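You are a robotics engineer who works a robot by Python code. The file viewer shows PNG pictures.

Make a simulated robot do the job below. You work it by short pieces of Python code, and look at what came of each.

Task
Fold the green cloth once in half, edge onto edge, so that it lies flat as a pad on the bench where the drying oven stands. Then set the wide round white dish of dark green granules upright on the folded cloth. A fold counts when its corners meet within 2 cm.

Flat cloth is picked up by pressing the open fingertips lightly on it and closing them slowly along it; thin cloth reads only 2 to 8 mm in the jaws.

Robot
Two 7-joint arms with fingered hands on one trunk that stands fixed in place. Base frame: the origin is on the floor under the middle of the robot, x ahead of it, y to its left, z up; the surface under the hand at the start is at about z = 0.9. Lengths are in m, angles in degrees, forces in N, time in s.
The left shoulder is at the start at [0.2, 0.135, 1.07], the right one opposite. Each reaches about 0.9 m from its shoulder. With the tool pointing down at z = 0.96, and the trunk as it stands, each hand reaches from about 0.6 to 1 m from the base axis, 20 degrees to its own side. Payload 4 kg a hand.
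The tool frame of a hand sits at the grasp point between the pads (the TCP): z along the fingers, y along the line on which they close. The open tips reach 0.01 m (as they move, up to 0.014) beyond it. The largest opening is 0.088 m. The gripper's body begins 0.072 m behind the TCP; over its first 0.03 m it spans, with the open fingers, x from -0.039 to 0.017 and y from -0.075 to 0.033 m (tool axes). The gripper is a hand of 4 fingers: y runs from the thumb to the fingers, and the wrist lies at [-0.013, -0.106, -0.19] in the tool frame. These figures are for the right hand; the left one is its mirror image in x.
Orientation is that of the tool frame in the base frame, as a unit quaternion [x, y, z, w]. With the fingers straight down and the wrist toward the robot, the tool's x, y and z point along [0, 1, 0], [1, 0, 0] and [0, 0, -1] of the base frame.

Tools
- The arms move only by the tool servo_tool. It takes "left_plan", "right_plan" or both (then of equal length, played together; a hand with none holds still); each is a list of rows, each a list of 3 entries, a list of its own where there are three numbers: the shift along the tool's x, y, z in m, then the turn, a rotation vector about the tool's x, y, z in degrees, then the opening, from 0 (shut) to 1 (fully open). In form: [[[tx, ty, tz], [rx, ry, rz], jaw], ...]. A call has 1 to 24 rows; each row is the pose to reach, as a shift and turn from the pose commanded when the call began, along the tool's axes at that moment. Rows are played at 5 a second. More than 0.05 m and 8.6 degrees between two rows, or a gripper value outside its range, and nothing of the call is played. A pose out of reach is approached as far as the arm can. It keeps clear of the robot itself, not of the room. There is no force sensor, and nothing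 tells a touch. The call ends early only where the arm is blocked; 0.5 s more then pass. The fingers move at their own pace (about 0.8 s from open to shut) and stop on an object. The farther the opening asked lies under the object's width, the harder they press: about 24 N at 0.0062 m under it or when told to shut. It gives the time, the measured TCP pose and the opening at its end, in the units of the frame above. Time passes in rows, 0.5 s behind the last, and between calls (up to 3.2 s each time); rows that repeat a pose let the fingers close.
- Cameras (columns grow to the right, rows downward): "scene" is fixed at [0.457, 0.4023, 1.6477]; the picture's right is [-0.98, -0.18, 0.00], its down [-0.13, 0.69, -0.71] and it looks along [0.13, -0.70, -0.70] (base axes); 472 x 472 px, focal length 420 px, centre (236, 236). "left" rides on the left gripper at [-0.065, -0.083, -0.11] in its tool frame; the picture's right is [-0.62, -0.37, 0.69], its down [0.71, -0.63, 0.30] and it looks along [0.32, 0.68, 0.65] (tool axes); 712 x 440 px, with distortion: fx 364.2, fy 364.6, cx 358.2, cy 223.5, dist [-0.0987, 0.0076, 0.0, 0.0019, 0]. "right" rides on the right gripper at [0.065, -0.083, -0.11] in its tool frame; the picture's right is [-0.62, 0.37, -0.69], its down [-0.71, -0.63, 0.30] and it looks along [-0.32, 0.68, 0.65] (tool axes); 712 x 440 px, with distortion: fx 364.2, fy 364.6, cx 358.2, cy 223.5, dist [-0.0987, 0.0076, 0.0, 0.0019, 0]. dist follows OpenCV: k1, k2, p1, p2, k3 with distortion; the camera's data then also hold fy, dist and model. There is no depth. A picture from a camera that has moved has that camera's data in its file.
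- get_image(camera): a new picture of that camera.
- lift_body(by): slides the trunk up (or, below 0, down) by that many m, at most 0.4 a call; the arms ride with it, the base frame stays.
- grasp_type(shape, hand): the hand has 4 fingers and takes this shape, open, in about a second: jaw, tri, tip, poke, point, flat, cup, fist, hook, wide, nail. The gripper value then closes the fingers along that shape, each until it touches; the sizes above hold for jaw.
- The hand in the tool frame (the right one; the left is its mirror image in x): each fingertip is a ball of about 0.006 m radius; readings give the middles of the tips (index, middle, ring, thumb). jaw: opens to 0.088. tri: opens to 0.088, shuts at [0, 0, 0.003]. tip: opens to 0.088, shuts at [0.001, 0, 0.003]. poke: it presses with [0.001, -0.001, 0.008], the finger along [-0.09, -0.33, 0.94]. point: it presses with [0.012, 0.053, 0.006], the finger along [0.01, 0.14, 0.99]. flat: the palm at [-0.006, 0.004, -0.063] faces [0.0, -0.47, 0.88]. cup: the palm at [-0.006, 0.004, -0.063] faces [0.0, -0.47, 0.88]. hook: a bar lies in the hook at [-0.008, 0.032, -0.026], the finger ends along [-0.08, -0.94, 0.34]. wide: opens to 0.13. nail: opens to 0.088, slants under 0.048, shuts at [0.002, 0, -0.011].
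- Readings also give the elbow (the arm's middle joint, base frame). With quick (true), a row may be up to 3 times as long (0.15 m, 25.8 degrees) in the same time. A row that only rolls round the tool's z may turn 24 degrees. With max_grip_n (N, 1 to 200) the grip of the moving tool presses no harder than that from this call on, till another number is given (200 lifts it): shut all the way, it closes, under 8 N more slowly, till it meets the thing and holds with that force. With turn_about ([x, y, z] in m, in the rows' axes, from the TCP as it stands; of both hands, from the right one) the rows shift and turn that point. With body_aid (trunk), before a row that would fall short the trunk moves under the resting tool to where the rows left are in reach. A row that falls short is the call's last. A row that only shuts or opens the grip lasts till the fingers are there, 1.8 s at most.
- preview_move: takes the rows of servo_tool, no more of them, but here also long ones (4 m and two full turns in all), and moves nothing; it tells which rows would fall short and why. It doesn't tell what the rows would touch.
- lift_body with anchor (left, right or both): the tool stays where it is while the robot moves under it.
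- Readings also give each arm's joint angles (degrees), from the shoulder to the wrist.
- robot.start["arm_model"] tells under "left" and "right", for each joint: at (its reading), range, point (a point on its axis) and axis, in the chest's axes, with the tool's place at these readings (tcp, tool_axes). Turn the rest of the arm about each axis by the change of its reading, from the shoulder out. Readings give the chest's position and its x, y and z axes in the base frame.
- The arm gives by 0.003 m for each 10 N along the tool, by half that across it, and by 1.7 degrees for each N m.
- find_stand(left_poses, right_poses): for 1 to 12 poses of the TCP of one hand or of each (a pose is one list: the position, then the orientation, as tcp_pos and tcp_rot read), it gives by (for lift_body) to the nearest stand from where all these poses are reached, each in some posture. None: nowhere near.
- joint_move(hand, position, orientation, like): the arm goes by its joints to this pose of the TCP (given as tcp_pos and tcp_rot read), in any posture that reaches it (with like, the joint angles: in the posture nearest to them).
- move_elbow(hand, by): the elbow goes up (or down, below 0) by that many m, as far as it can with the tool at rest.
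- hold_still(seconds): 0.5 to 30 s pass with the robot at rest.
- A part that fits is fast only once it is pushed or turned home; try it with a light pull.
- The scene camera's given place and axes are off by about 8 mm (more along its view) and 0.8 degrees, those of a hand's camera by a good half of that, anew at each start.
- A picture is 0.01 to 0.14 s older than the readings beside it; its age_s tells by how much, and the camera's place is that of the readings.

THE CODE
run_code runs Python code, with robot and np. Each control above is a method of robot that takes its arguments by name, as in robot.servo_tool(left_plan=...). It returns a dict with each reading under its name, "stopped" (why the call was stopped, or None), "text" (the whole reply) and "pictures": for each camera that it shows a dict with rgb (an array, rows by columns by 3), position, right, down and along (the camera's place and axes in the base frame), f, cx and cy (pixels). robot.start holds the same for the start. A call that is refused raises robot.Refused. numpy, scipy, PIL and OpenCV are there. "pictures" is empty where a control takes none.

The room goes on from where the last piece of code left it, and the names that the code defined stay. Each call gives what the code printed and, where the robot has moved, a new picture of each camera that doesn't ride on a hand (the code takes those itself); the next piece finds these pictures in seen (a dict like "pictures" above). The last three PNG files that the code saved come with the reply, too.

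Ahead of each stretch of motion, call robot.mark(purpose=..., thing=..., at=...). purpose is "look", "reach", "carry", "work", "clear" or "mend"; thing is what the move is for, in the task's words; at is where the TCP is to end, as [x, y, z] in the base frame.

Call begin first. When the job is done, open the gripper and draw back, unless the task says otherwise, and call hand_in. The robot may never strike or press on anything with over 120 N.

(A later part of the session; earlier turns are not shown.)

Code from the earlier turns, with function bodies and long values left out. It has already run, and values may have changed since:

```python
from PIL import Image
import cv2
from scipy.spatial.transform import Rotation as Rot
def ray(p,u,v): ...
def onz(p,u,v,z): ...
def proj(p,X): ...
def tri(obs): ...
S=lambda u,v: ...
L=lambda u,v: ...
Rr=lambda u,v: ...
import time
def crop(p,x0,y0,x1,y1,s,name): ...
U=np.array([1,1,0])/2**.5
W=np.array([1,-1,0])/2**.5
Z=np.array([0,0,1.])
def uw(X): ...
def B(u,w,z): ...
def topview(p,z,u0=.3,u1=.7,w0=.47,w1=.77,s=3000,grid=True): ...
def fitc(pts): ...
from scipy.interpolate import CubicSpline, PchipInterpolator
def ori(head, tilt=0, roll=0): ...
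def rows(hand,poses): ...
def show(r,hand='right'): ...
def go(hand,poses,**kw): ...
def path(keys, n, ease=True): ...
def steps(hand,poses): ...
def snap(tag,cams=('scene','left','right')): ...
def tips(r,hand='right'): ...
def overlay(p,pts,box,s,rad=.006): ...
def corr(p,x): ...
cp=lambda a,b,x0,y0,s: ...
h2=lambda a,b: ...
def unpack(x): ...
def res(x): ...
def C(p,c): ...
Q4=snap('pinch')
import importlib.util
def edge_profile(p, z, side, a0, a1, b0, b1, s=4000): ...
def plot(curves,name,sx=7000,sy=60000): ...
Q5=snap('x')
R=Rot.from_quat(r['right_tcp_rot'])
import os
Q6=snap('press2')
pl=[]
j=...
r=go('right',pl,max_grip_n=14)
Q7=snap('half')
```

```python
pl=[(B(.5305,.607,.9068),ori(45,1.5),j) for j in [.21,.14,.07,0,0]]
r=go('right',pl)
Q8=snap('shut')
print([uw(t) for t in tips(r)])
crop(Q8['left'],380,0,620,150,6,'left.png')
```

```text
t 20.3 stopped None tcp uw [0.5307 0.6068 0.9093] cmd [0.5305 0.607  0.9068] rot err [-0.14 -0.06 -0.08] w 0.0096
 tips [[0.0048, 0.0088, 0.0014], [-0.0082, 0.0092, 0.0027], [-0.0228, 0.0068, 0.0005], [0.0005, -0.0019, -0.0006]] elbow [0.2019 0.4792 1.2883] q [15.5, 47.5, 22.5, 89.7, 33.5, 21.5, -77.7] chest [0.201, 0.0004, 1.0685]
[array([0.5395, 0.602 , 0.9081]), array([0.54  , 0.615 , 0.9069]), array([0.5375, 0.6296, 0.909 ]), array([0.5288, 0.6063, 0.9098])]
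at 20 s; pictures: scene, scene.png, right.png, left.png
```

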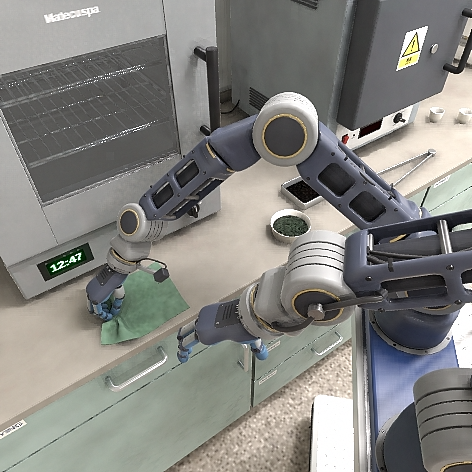

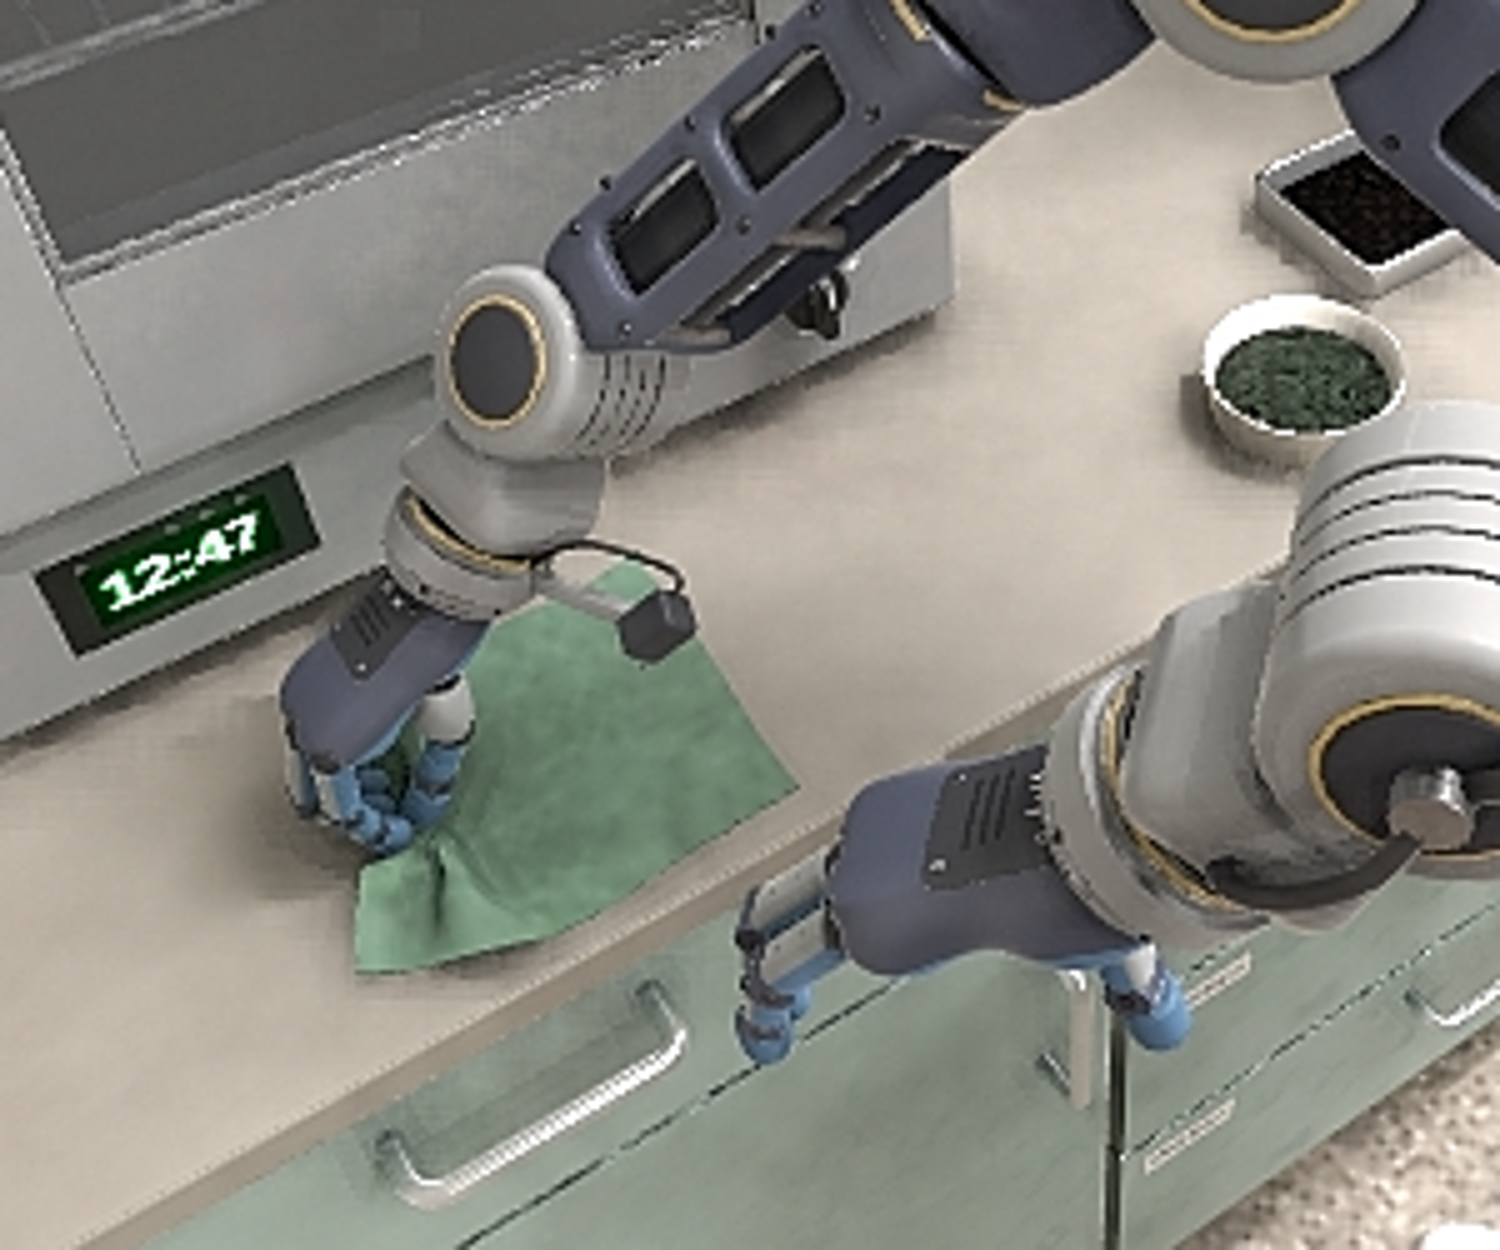

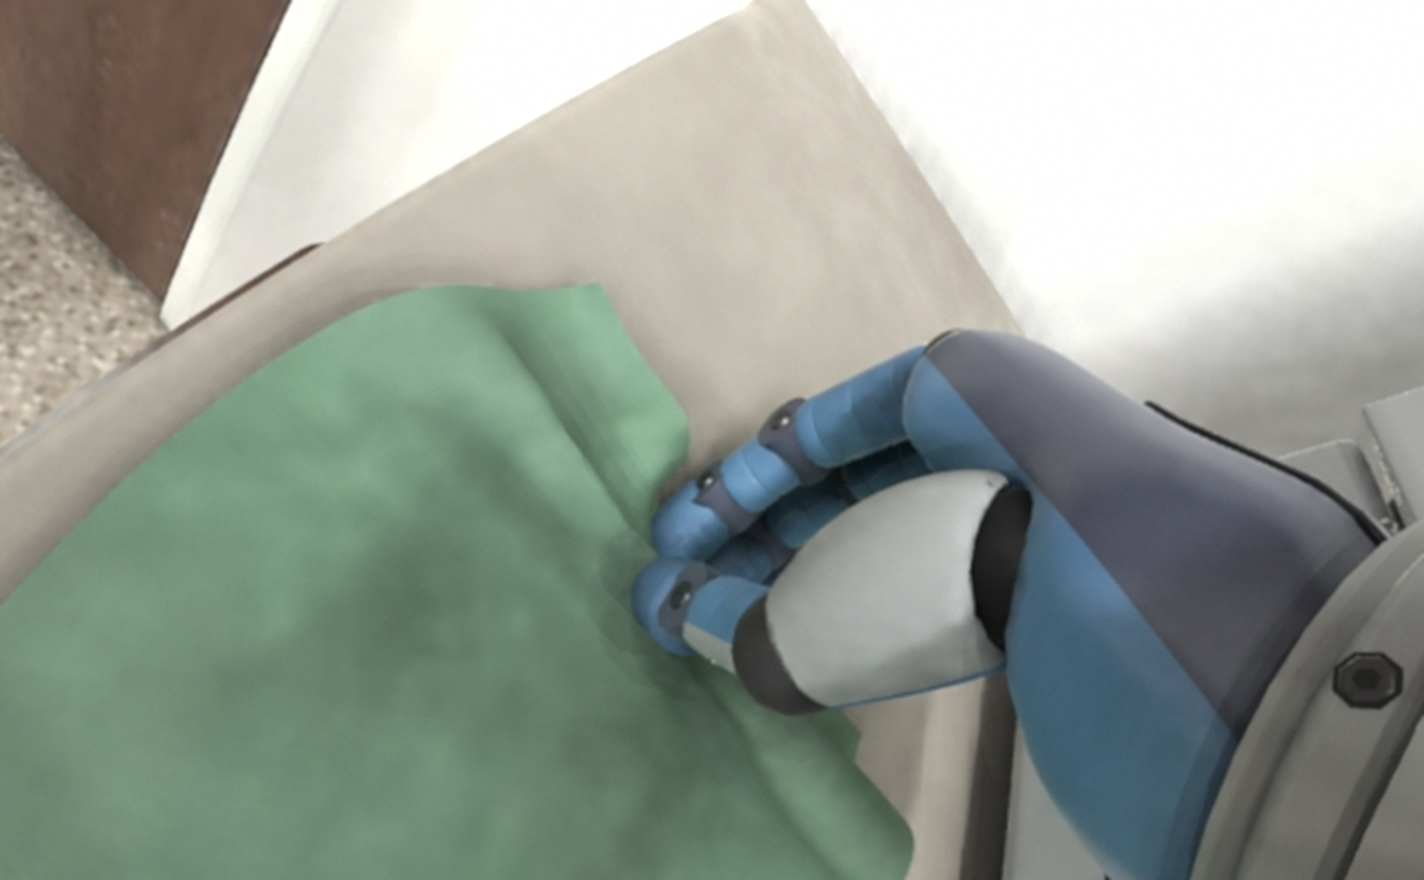

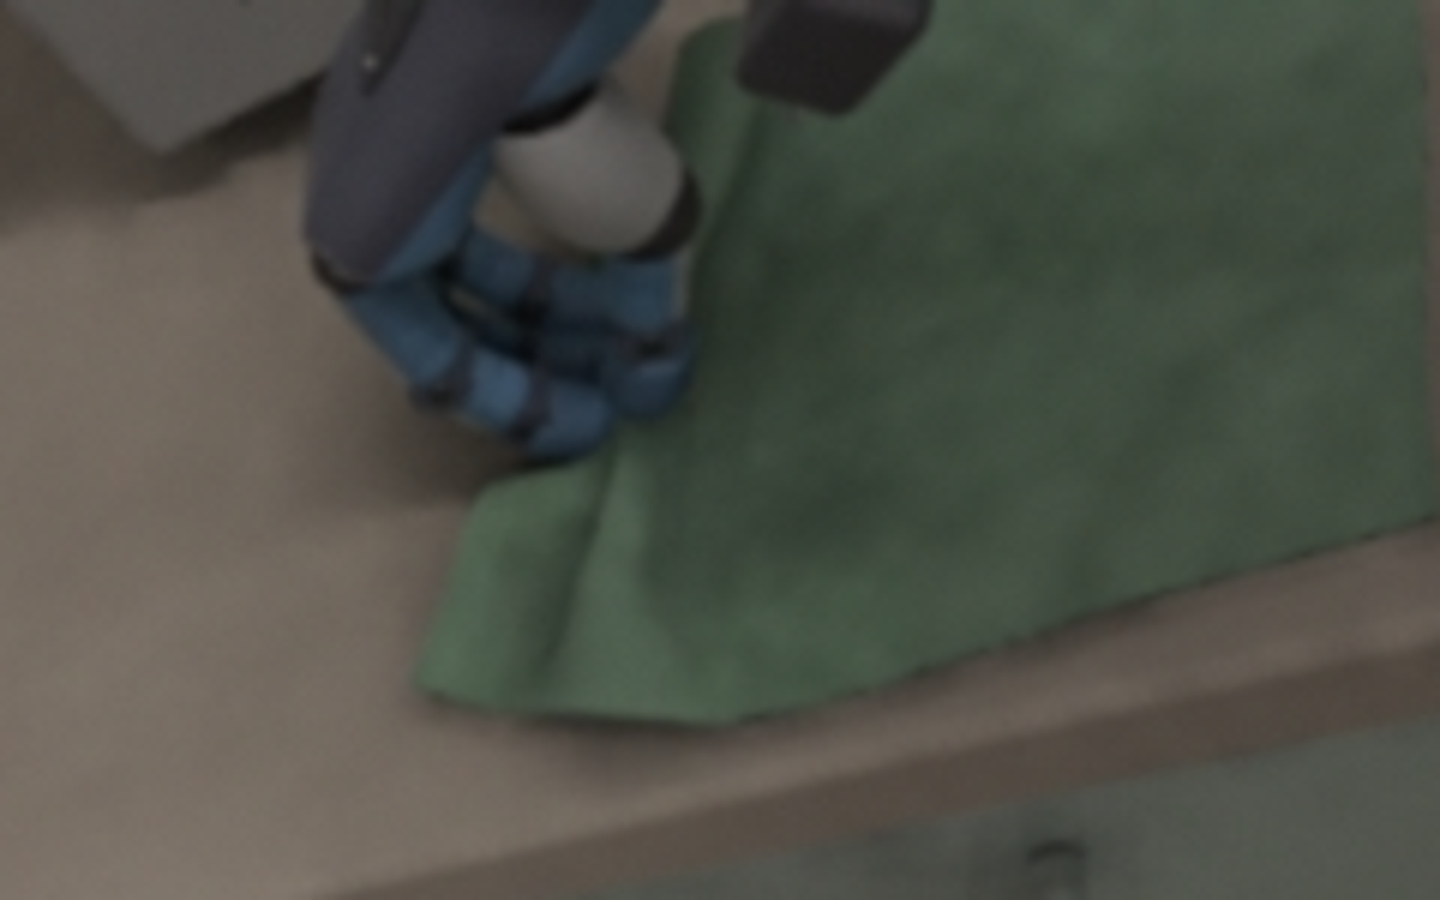

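```python
robot.mark(purpose='work',thing='green cloth',at=[float(a) for a in B(.51,.607,.955)])
pl=[(B(.5305,.607,.913),ori(45,1.5),0),(B(.529,.607,.922),ori(45,1.5),0),(B(.526,.607,.933),ori(45,2),0),(B(.521,.607,.944),ori(45,3),0),(B(.515,.607,.953),ori(45,4),0)]
r=go('right',pl)
Q9=snap('lift')
print([uw(t) for t in tips(r)])
crop(Q9['left'],380,0,620,150,6,'left.png')
```

```text
t 21.9 stopped None tcp uw [0.5148 0.6066 0.9512] cmd [0.515 0.607 0.953] rot err [ 0.4   0.   -0.03] w 0.0089
 tips [[0.0045, 0.0082, 0.0018], [-0.0086, 0.0089, 0.0018], [-0.0229, 0.0062, -0.0004], [0.0005, -0.0019, -0.0006]] elbow [0.1735 0.4698 1.3151] q [19.9, 41.9, 25.6, 93.3, 34.7, 23.2, -78.7] chest [0.2013, 0.0004, 1.0684]
[array([0.5231, 0.6021, 0.9499]), array([0.5238, 0.6152, 0.95  ]), array([0.5209, 0.6295, 0.952 ]), array([0.5128, 0.6061, 0.9517])]
at 22 s; pictures: scene, scene.png, right.png, left.png
```

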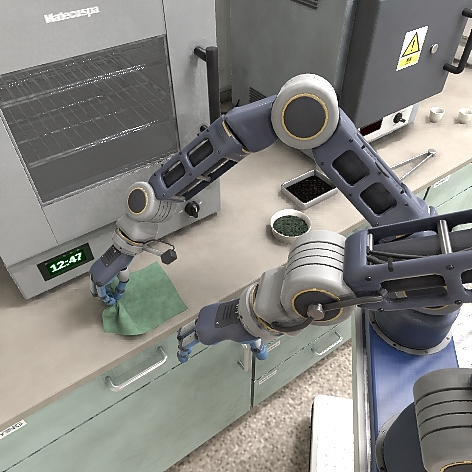

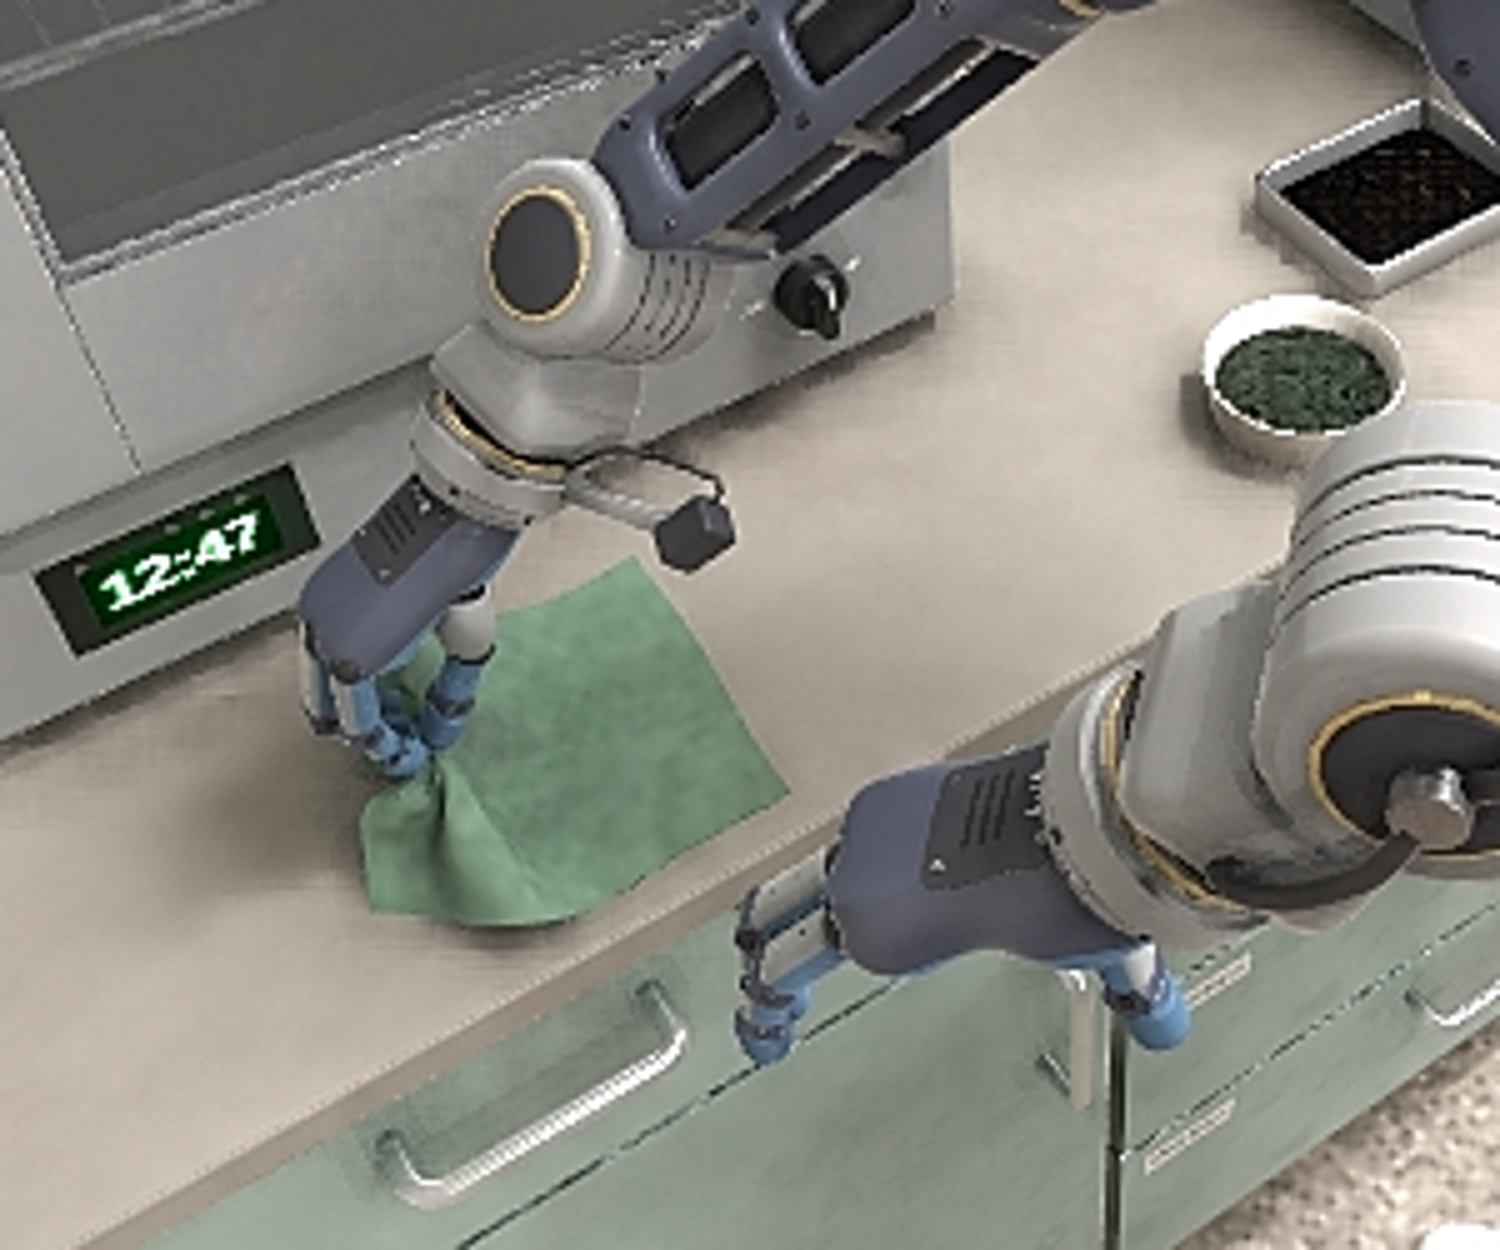

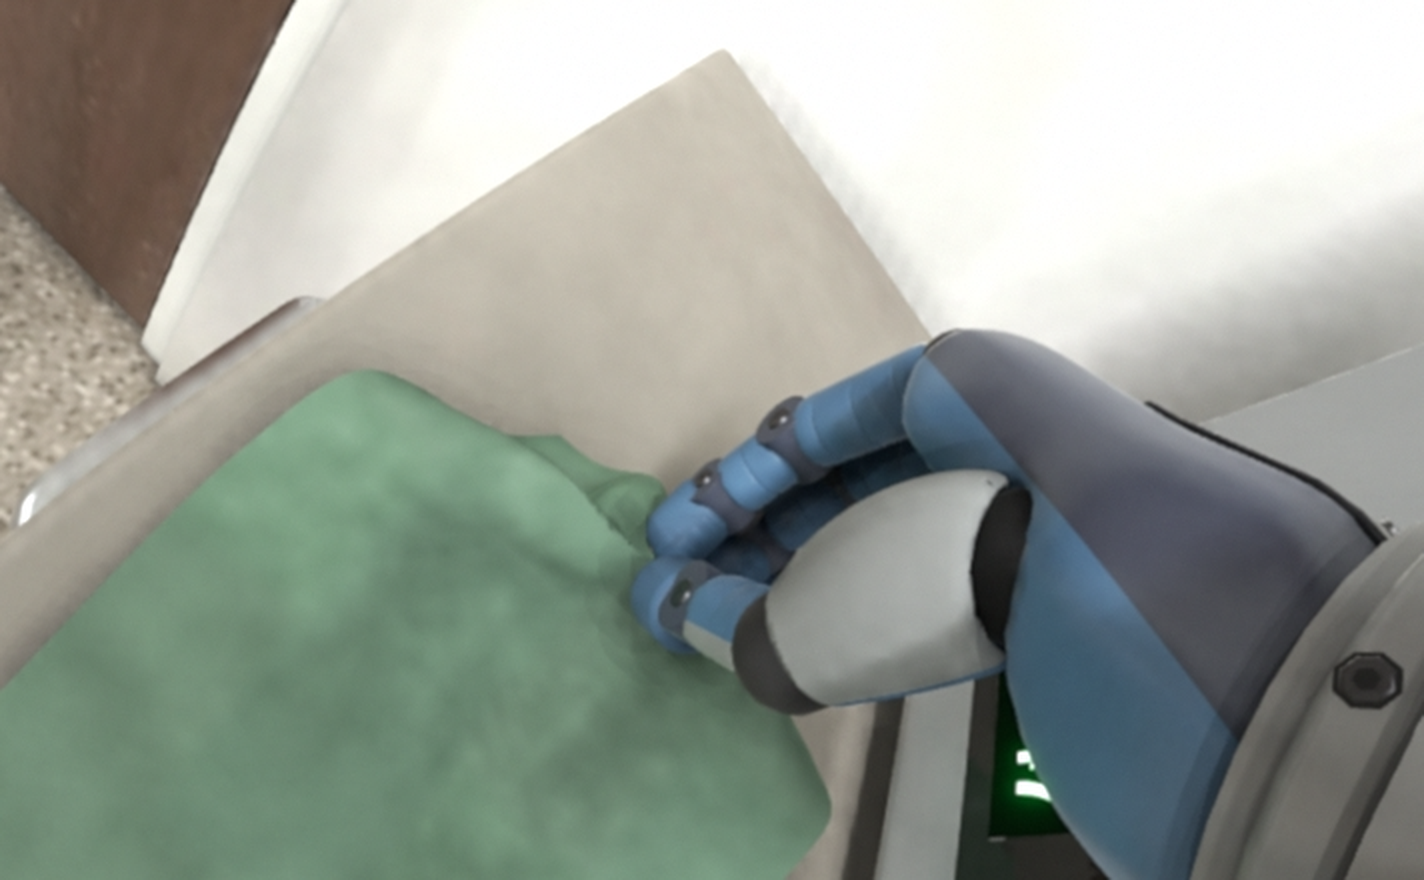

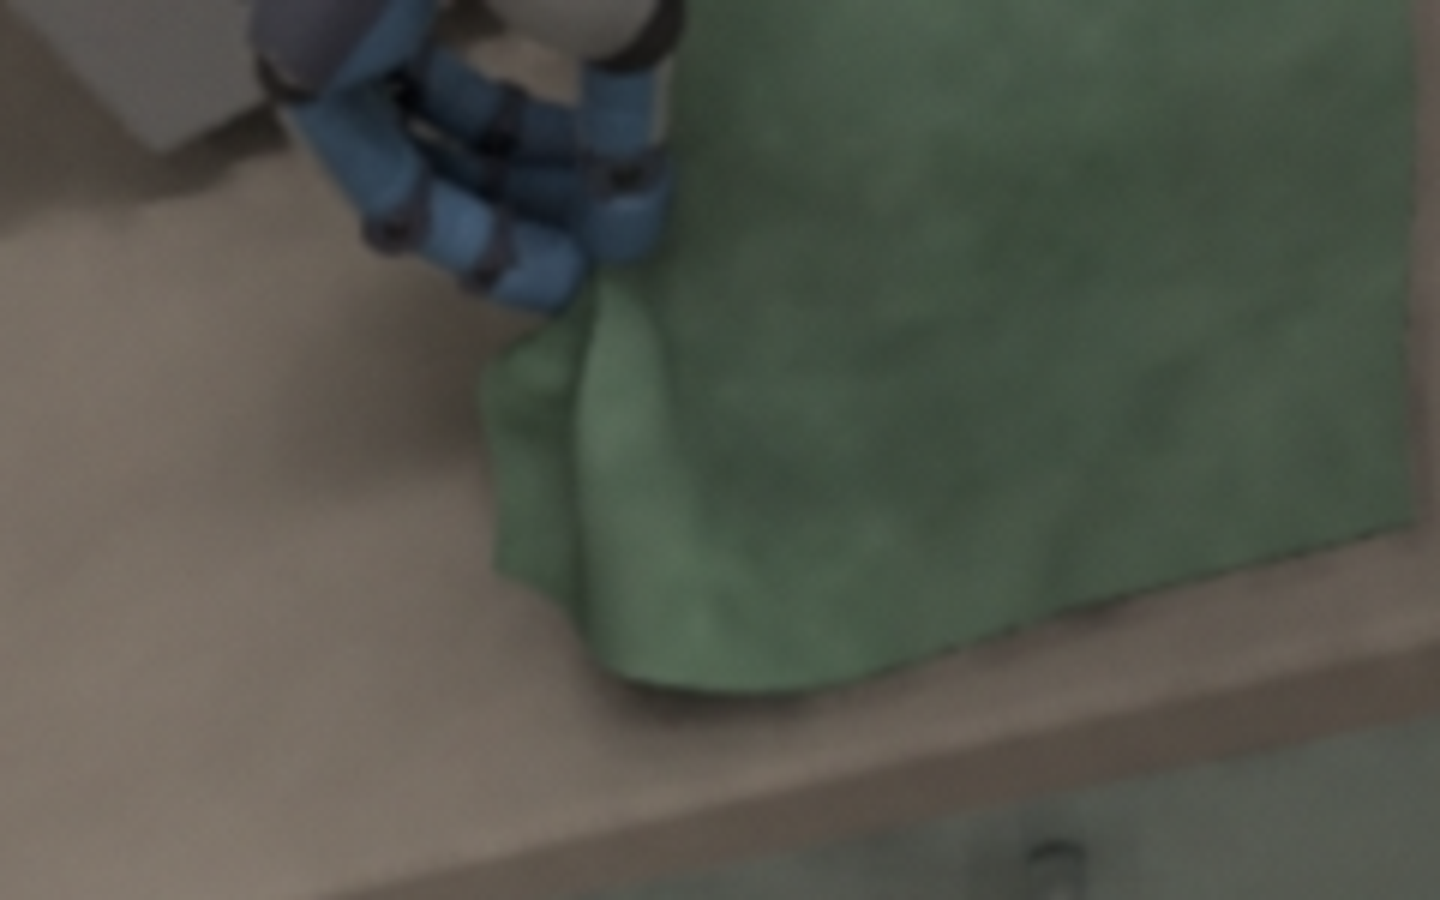

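```python
def T3(Qx,s=None,l=None,rt=None):
    o=[]
    if s: o.append((C(Qx['scene'],'scene'),*cp(*s,30,150,5)))
    if l: o.append((C(Qx['left'],'left'),*cp(*l,380,0,6)))
    if rt: o.append((C(Qx['right'],'right'),*h2(*rt)))
    X,e=tri(o); return uw(X),e
print('D shut',T3(Q8,(357,972),(412,688),(600,282)))
print('D lift',T3(Q9,(371,912),(497,572),(560,434)))
print('C lift',T3(Q9,(790,792),(1415,520)))
print('B lift',uw(onz(C(Q9['scene'],'scene'),*cp(636,556,30,150,5),.901)))
print('kink shut',T3(Q8,(360,872),(478,490),(688,420)))
print('kink lift',T3(Q9,(362,808),(482,368),(655,478)))
Image.fromarray(np.vstack([topview(C(Q8['scene'],'scene'),.901,.35,.65,.5,.72,2500),topview(C(Q9['scene'],'scene'),.901,.35,.65,.5,.72,2500)])).save('a.png')
import shutil; print(shutil.which('gcc'),shutil.which('cc'),importlib.util.find_spec('numba'),os.cpu_count())
```

```text
D shut (array([0.5793, 0.5528, 0.904 ]), [0.0003, 0.0012, 0.001])
D lift (array([0.5634, 0.5774, 0.9009]), [0.0007, 0.0013, 0.0008])
C lift (array([0.3943, 0.5321, 0.8989]), [0.0002, 0.0002])
B lift [0.3863 0.6883 0.901 ]
kink shut (array([0.5605, 0.5876, 0.9145]), [0.0009, 0.001, 0.001])
kink lift (array([0.5487, 0.5982, 0.935 ]), [0.0027, 0.0013, 0.0031])
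None None None 2
at 22 s; pictures: a.png
```

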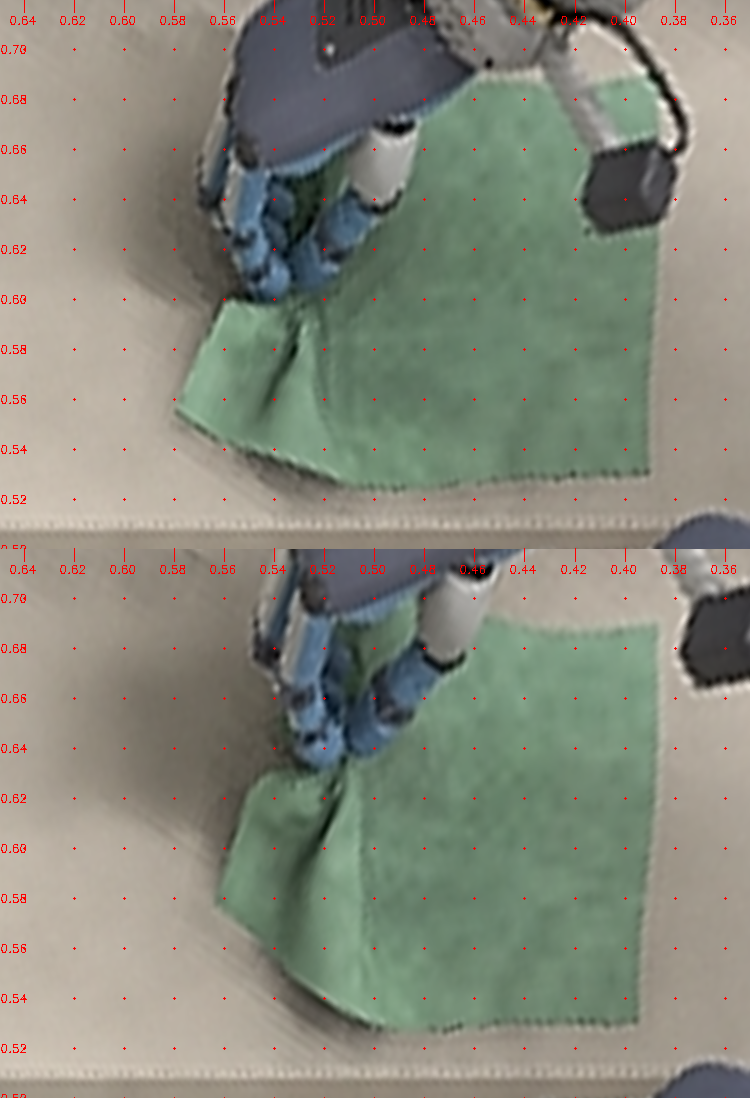

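```python
src='''
import numpy as np
class Cloth:
    def __init__(s,c=.018,nx=11,ny=9,Lx=.198,Ly=.157,u0=.375,w0=.529,mu=.5,muc=.5,ks=6e4,alt=True):
        s.nx,s.ny=nx,ny; s.mu=mu; s.muc=muc
        uu,ww=np.meshgrid(np.linspace(u0,u0+Lx,nx),np.linspace(w0,w0+Ly,ny),indexing='ij')
        s.x=np.c_[uu.ravel(),ww.ravel(),np.zeros(nx*ny)]; s.x0=s.x.copy(); s.v=np.zeros_like(s.x)
        I=lambda i,j:i*ny+j; s.I=I; T=[]
        for i in range(nx-1):
            for j in range(ny-1):
                a,b,c_,d=I(i,j),I(i+1,j),I(i+1,j+1),I(i,j+1)
                T+=[(a,b,c_),(a,c_,d)] if (not alt or (i+j)%2) else [(a,b,d),(b,c_,d)]
        s.T=np.array(T); E={}
        for t in T:
            for k in range(3): E.setdefault(tuple(sorted((t[k],t[(k+1)%3]))),[]).append((t[k],t[(k+1)%3],t[(k+2)%3]))
        s.E=np.array(list(E)); s.L=np.linalg.norm(s.x[s.E[:,0]]-s.x[s.E[:,1]],axis=1)
        cell=Lx/(nx-1)*Ly/(ny-1); s.ke=np.where(s.L>1.2*cell**.5,.35,1.)*ks
        H=[(v[0][0],v[0][1],v[0][2],v[1][2]) for v in E.values() if len(v)==2]; s.H=np.array(H)
        le=np.linalg.norm(s.x[s.H[:,0]]-s.x[s.H[:,1]],axis=1)
        s.kb=9.81*c**3/cell*le**2/cell
        s.N=nx*ny; s.pin={}; s.t=0
        d=np.linalg.norm(s.x[:,None,None]-s.x[s.T][None],axis=3).min(2); s.ok=d>1.5*cell**.5; s.cand=None; s.n=0
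        def M(idx):
            import scipy.sparse as sp
            return sp.csr_matrix((np.ones(len(idx)),(idx,np.arange(len(idx)))),shape=(s.N,len(idx)))
        s.ME=M(s.E[:,0])-M(s.E[:,1]); s.MH=M(s.H.T.ravel())
    def step(s,dt,pins,spheres=()):
        x,v=s.x,s.v; dot=lambda a,b:np.einsum('ij,ij->i',a,b)
        def cr(a,b): return np.stack([a[:,1]*b[:,2]-a[:,2]*b[:,1],a[:,2]*b[:,0]-a[:,0]*b[:,2],a[:,0]*b[:,1]-a[:,1]*b[:,0]],1)
        d=x[s.E[:,1]]-x[s.E[:,0]]; l=np.sqrt(dot(d,d)); n=d/l[:,None]
        f=s.ME@(n*(s.ke*(l-s.L)*np.where(l<s.L,.3,1)+40*dot(v[s.E[:,1]]-v[s.E[:,0]],n))[:,None])
        x3,x4,x1,x2=(x[s.H[:,k]] for k in range(4)); e=x4-x3; el=np.sqrt(dot(e,e))
        N1=cr(x1-x3,x1-x4);N2=cr(x2-x4,x2-x3); a1=dot(N1,N1)+1e-9;a2=dot(N2,N2)+1e-9
        th=np.arctan2(dot(cr(N1,N2),e)/el,dot(N1,N2)); n1=N1/a1[:,None];n2=N2/a2[:,None]
        u1=el[:,None]*n1;u2=el[:,None]*n2
        u3=(dot(x1-x4,e)/el)[:,None]*n1+(dot(x2-x4,e)/el)[:,None]*n2;u4=-u1-u2-u3
        m=(s.kb*th)[:,None]; f+=s.MH@np.vstack([u3*m,u4*m,u1*m,u2*m])
        f[:,2]-=9.81; f-=6*v
        if s.n%10==0:
            cen=x[s.T].mean(1); dd=((x[:,None]-cen[None])**2).sum(2); s.cand=np.nonzero((dd<.019**2)&s.ok)
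        s.n+=1; pi,ti=s.cand
        if len(pi):
            t=s.T[ti]; a=x[t[:,0]];e1=x[t[:,1]]-a;e2=x[t[:,2]]-a;p=x[pi]-a; nn=cr(e1,e2);A=dot(nn,nn)+1e-14
            b1=dot(cr(p,e2),nn)/A;b2=dot(cr(e1,p),nn)/A;nn/=np.sqrt(A)[:,None];h=dot(p,nn)
            k=(b1>-.05)&(b2>-.05)&(b1+b2<1.05)&(np.abs(h)<.004)
            if k.any():
                t=t[k];pi=pi[k];nn=nn[k]*np.sign(h[k])[:,None];bw=np.c_[1-b1[k]-b2[k],b1[k],b2[k]]
                rv=v[pi]-(v[t]*bw[:,:,None]).sum(1); vn=dot(rv,nn); fn=np.maximum(3e4*(.004-np.abs(h[k]))-60*vn,0)
                vt=rv-vn[:,None]*nn; sp=np.sqrt(dot(vt,vt))+1e-9
                F=nn*fn[:,None]-vt/sp[:,None]*np.minimum(s.muc*fn,sp*.15/dt)[:,None]
                np.add.at(f,pi,F); np.add.at(f,t.ravel(),-(F[:,None]*bw[:,:,None]).reshape(-1,3))
        v+=f*dt
        z=x[:,2]+v[:,2]*dt; k=z<0; dv=np.where(k,-z/dt,0); v[:,2]+=dv
        sp=np.hypot(v[:,0],v[:,1])+1e-12; v[:,:2]*=np.maximum(0,1-s.mu*dv/sp)[:,None]
        for i,p in pins.items(): v[i]=(p-x[i])/dt
        x+=v*dt
    def run(s,T,pinf,dt=8e-4):
        n=int(T/dt)
        for k in range(n): s.step(dt,pinf((k+1)/n))
def draw(cl,W=330):
    import cv2
    im=np.full((330,W,3),235,np.uint8); S=1100; x=cl.x
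    P=np.c_[(.62-x[:,0])*S,(.71-x[:,1])*S]; P2=np.c_[(.62-x[:,0])*S,325-x[:,2]*S]
    t=cl.T; nn=np.cross(x[t[:,1]]-x[t[:,0]],x[t[:,2]]-x[t[:,0]]); nn/=np.linalg.norm(nn,axis=1)[:,None]
    for k in np.argsort(x[t][:,:,2].mean(1)):
        g=.5+.5*abs(nn[k,2]); col=(int(90*g),int(200*g),int(110*g)) if nn[k,2]>0 else (int(230*g),int(150*g),int(70*g))
        cv2.fillConvexPoly(im,P[t[k]].astype(np.int32),col)
    for a,b in cl.E: cv2.line(im,tuple(P2[a].astype(int).tolist()),tuple(P2[b].astype(int).tolist()),(90,90,90),1)
    for i in (0,cl.ny-1,cl.N-cl.ny,cl.N-1): cv2.circle(im,tuple(P[i].astype(int).tolist()),3,(255,0,0) if i>cl.ny else (0,0,255),-1)
    return im
'''
exec(src)
import copy
def hand_pins(cl,u,z,tilt,gap=.008):
    t=np.radians(tilt); y=np.array([np.cos(t),0,np.sin(t)]); c=np.array([u,.6075,z]); j=cl.ny//2
    return {cl.I(cl.nx-1,j):c+y*gap/2, cl.I(cl.nx-4,j):c-y*gap/2}
def prep(c,**kw):
    cl=Cloth(c,**kw); j=cl.ny//2
    for i in (cl.nx-2,cl.nx-3): cl.x[cl.I(i,0):cl.I(i+1,0),2]+=.002
    g0=cl.x0[cl.I(cl.nx-1,j),0]-cl.x0[cl.I(cl.nx-4,j),0]; c0=cl.x0[cl.I(cl.nx-1,j),0]-g0/2
    cl.run(.8,lambda s:hand_pins(cl,c0+(.534-c0)*s,.0005,0,g0+(.008-g0)*s))
    a=draw(cl); D0=cl.x[cl.I(cl.nx-1,0)].copy()
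    cl.run(1.,lambda s:hand_pins(cl,.534-.016*s*s,.043*s,3*s)); cl.run(.4,lambda s:hand_pins(cl,.518,.043,3))
    print(c,'D shut',D0,'D lift',cl.x[cl.I(cl.nx-1,0)],'C',cl.x[0])
    return cl,np.vstack([a,draw(cl)])
t0=time.time(); base={}; ims=[]
for c in (.008,.012,.016,.022):
    base[c],im=prep(c); ims.append(im)
Image.fromarray(np.hstack(ims)).save('a.png'); print(time.time()-t0)
```

```text
0.008 D shut [0.5745 0.5423 0.    ] D lift [0.5684 0.5726 0.    ] C [0.3813 0.5309 0.    ]
0.012 D shut [ 0.5745  0.5425 -0.    ] D lift [0.5712 0.5676 0.0011] C [0.3807 0.5309 0.    ]
0.016 D shut [0.5752 0.5391 0.    ] D lift [0.5701 0.5697 0.    ] C [0.381  0.5304 0.    ]
0.022 D shut [0.5745 0.5426 0.    ] D lift [0.5713 0.5679 0.    ] C [0.3808 0.5307 0.    ]
11.977542877197266
at 22 s; pictures: a.png
```

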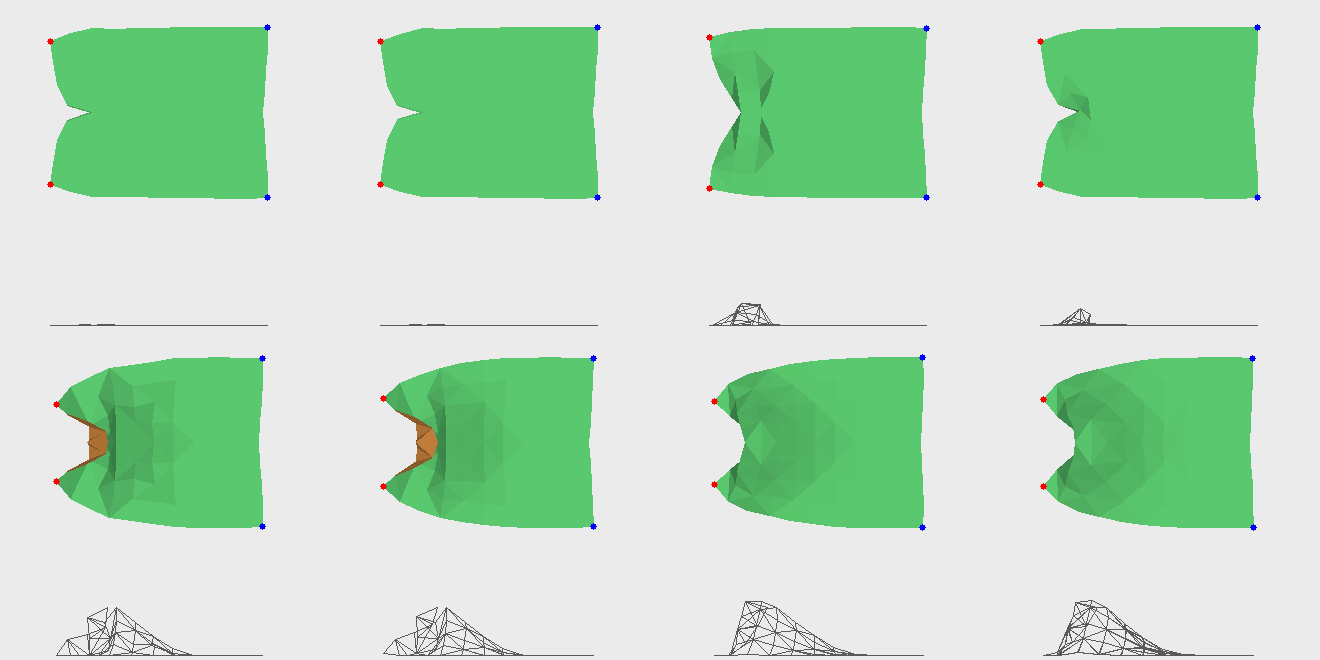

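```python
def prep(c,**kw):
    cl=Cloth(c,**kw); j=cl.ny//2
    g0=cl.x0[cl.I(cl.nx-1,j),0]-cl.x0[cl.I(cl.nx-4,j),0]; c0=cl.x0[cl.I(cl.nx-1,j),0]-g0/2
    def pf(s):
        p=hand_pins(cl,c0+(.536-c0)*s,.0005,0,g0+(.008-g0)*s); a,b=p[cl.I(cl.nx-1,j)],p[cl.I(cl.nx-4,j)]
        hgt=np.sqrt(max((g0/3)**2-((a[0]-b[0])/3)**2,0))*.7
        p[cl.I(cl.nx-2,j)]=a+(b-a)/3+[0,0,hgt]; p[cl.I(cl.nx-3,j)]=a+(b-a)*2/3+[0,0,hgt]
        return p
    cl.run(.8,pf); D0=cl.x[cl.I(cl.nx-1,0)].copy()
    cl.run(1.,lambda s:hand_pins(cl,.536-.018*s*s,.043*s,3*s)); cl.run(.3,lambda s:hand_pins(cl,.518,.043,3))
    print(c,'D shut',D0,'D lift',cl.x[cl.I(cl.nx-1,0)],'C',cl.x[0])
    return cl
def play(cl0,keys,T,rel=True):
    cl=copy.deepcopy(cl0); K=np.array(keys,float); ims=[]
    f=PchipInterpolator(np.arange(len(K)),K)
    tab=f(np.linspace(0,len(K)-1,2001))
    n=len(K)-1
    for k in range(n):
        cl.run(T/n,lambda s:hand_pins(cl,*tab[int((k+s)/n*2000)]))
        if k==n//2-1: ims.append(draw(cl))
    cl.run(.3,lambda s:hand_pins(cl,*K[-1])); ims.append(draw(cl))
    cl.run(1.2,lambda s:{}); ims.append(draw(cl))
    e=[cl.x[cl.I(cl.nx-1,j)]-cl.x[cl.I(0,j)] for j in (0,cl.ny-1)]
    print('err',e,'maxz',cl.x[:,2].max().round(3),'C',cl.x[0,:2])
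    return cl,np.vstack(ims)
base={c:prep(c,ks=1e5) for c in (.008,.012,.016,.022)}
ims=[]
for c in base:
    cl,im=play(base[c],[(.518,.043,3),(.495,.06,15),(.465,.062,30),(.44,.045,40),(.425,.02,45)],2.); ims.append(im)
Image.fromarray(np.hstack(ims)).save('a.png')
ims=[]
for c in base:
    cl,im=play(base[c],[(.518,.043,3),(.50,.08,20),(.46,.09,45),(.42,.06,55),(.40,.025,50)],2.); ims.append(im)
Image.fromarray(np.hstack(ims)).save('b.png')
```

```text
0.008 D shut [0.5781 0.5431 0.    ] D lift [0.564  0.5864 0.    ] C [0.3892 0.5294 0.    ]
0.012 D shut [0.5775 0.5425 0.    ] D lift [0.5653 0.5833 0.    ] C [0.3888 0.5293 0.    ]
0.016 D shut [0.5783 0.5414 0.    ] D lift [0.5726 0.574  0.    ] C [0.3871 0.5297 0.    ]
0.022 D shut [ 0.5781  0.5408 -0.    ] D lift [0.5734 0.5709 0.    ] C [0.3862 0.53   0.    ]
err [array([0.1023, 0.079 , 0.    ]), array([ 0.1042, -0.0747,  0.    ])] maxz 0.029 C [0.3895 0.5293]
err [array([0.1069, 0.059 , 0.    ]), array([ 0.1076, -0.0575,  0.    ])] maxz 0.041 C [0.3892 0.5291]
err [array([ 0.1159, -0.0006,  0.    ]), array([ 0.1156,  0.0004, -0.    ])] maxz 0.011 C [0.3874 0.5295]
err [array([-0.0261, -0.0008, -0.    ]), array([-0.0261,  0.0008,  0.    ])] maxz 0.018 C [0.3868 0.5296]
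err [array([ 0.0556,  0.0773, -0.    ]), array([ 0.0532, -0.075 ,  0.008 ])] maxz 0.028 C [0.395  0.5286]
err [array([ 0.0718,  0.0545, -0.    ]), array([ 0.0637, -0.0767,  0.    ])] maxz 0.043 C [0.3945 0.5287]
err [array([0.068 , 0.0848, 0.    ]), array([ 0.0626, -0.0594,  0.0021])] maxz 0.037 C [0.3907 0.5287]
err [array([ 0.0556,  0.0014, -0.    ]), array([ 0.0556, -0.0014,  0.    ])] maxz 0.023 C [0.3899 0.5288]
at 22 s; pictures: a.png, b.png
```

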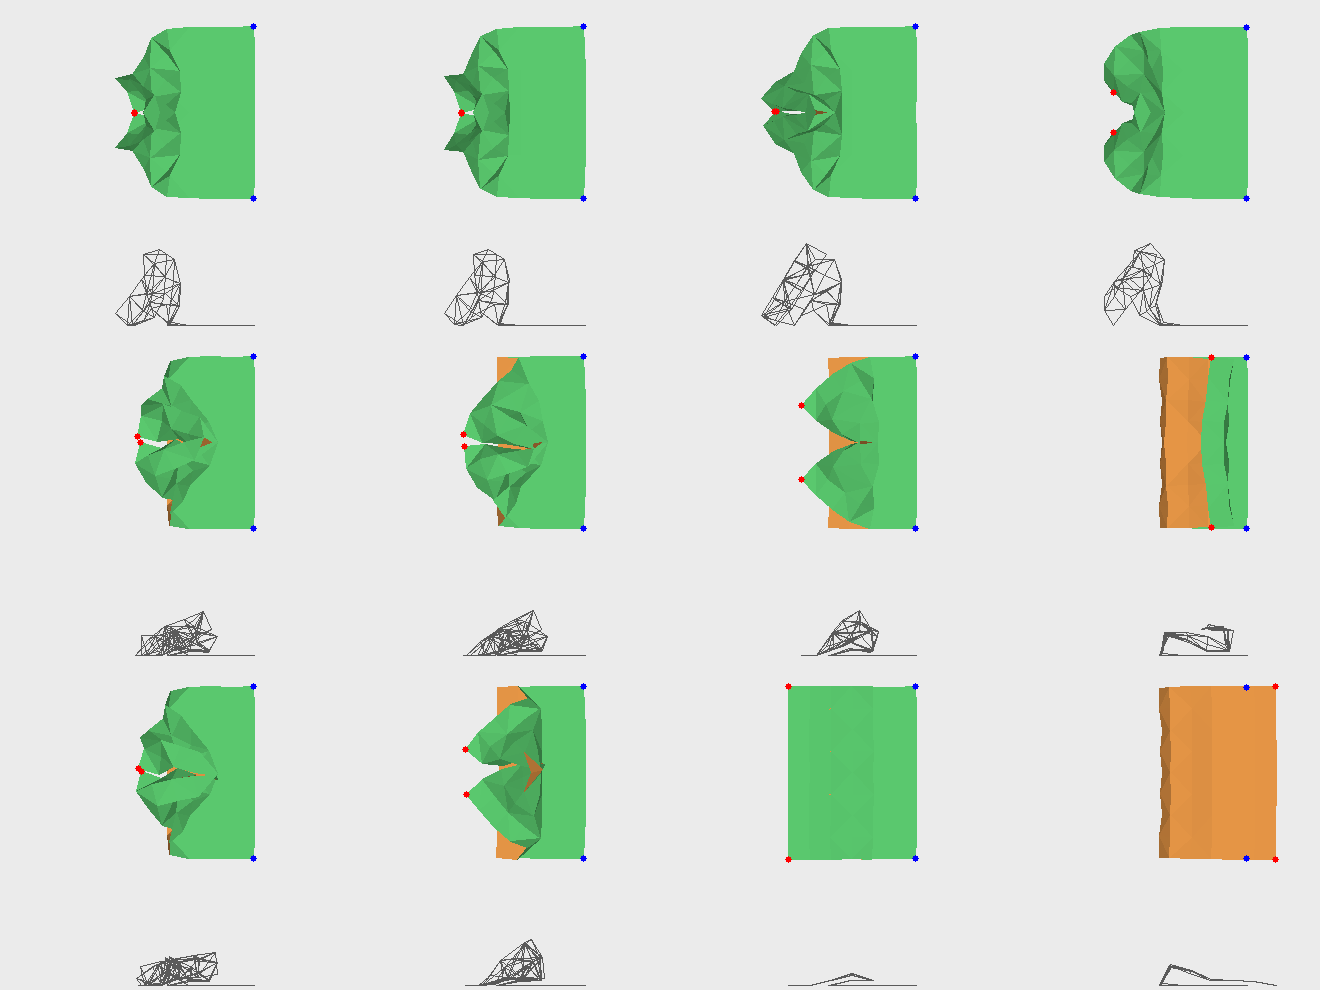

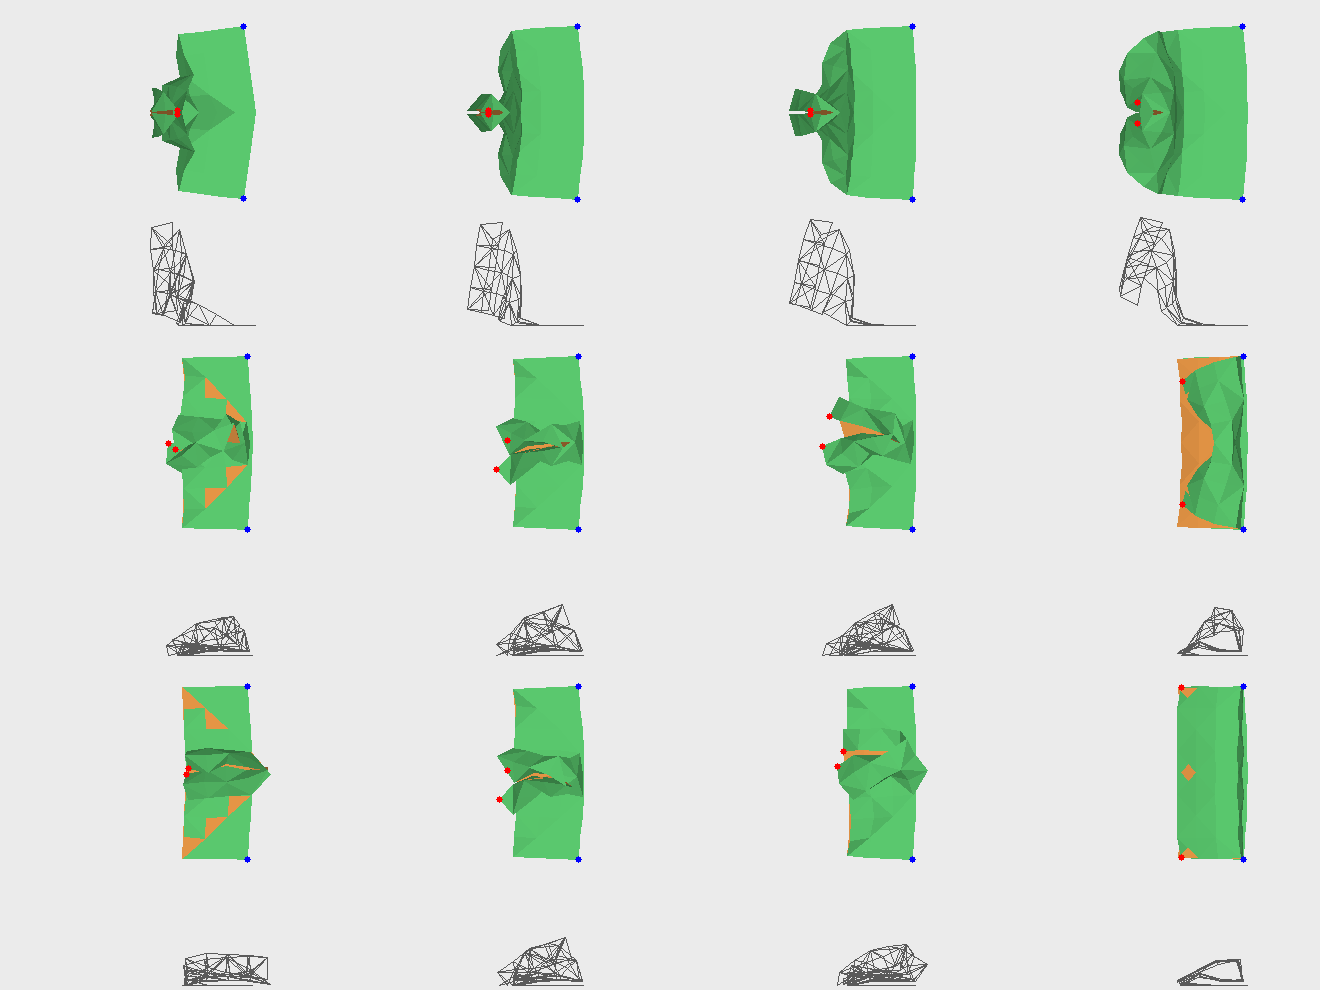

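```python
def ov(p,cl,box,s):
    x0,y0,x1,y1=box
    im=np.array(Image.fromarray(p['rgb'][y0:y1,x0:x1]).resize((int((x1-x0)*s),int((y1-y0)*s)),Image.BICUBIC))
    X=cl.x[:,:1]*U+cl.x[:,1:2]*W+(cl.x[:,2:]+.901)*Z
    q=((proj(p,X)-[x0,y0]+.5)*s).astype(np.int32)
    bd=[cl.I(i,0) for i in range(cl.nx)]+[cl.I(cl.nx-1,j) for j in range(cl.ny)]+[cl.I(i,cl.ny-1) for i in range(cl.nx-1,-1,-1)]+[cl.I(0,j) for j in range(cl.ny-1,-1,-1)]
    cv2.polylines(im,[q[bd]],True,(255,0,0),1)
    return im
base[.03]=prep(.03,ks=1e5)
rowsim=[]
for c in (.008,.012,.016,.022,.03):
    cl=base[c]
    a=ov(C(Q9['left'],'left'),cl,(420,10,620,140),2)
    b=ov(C(Q9['scene'],'scene'),cl,(85,255,195,345),260/90)
    d=ov(C(Q9['right'],'right'),cl,(0,150,460,440),260/290)
    rowsim.append(np.hstack([a[:259],b[:259],d[:259]]))
Image.fromarray(np.vstack(rowsim)).save('a.png')
```

```text
0.03 D shut [0.5765 0.5389 0.    ] D lift [0.5688 0.5616 0.    ] C [0.3858 0.5302 0.    ]
at 22 s; pictures: a.png
```

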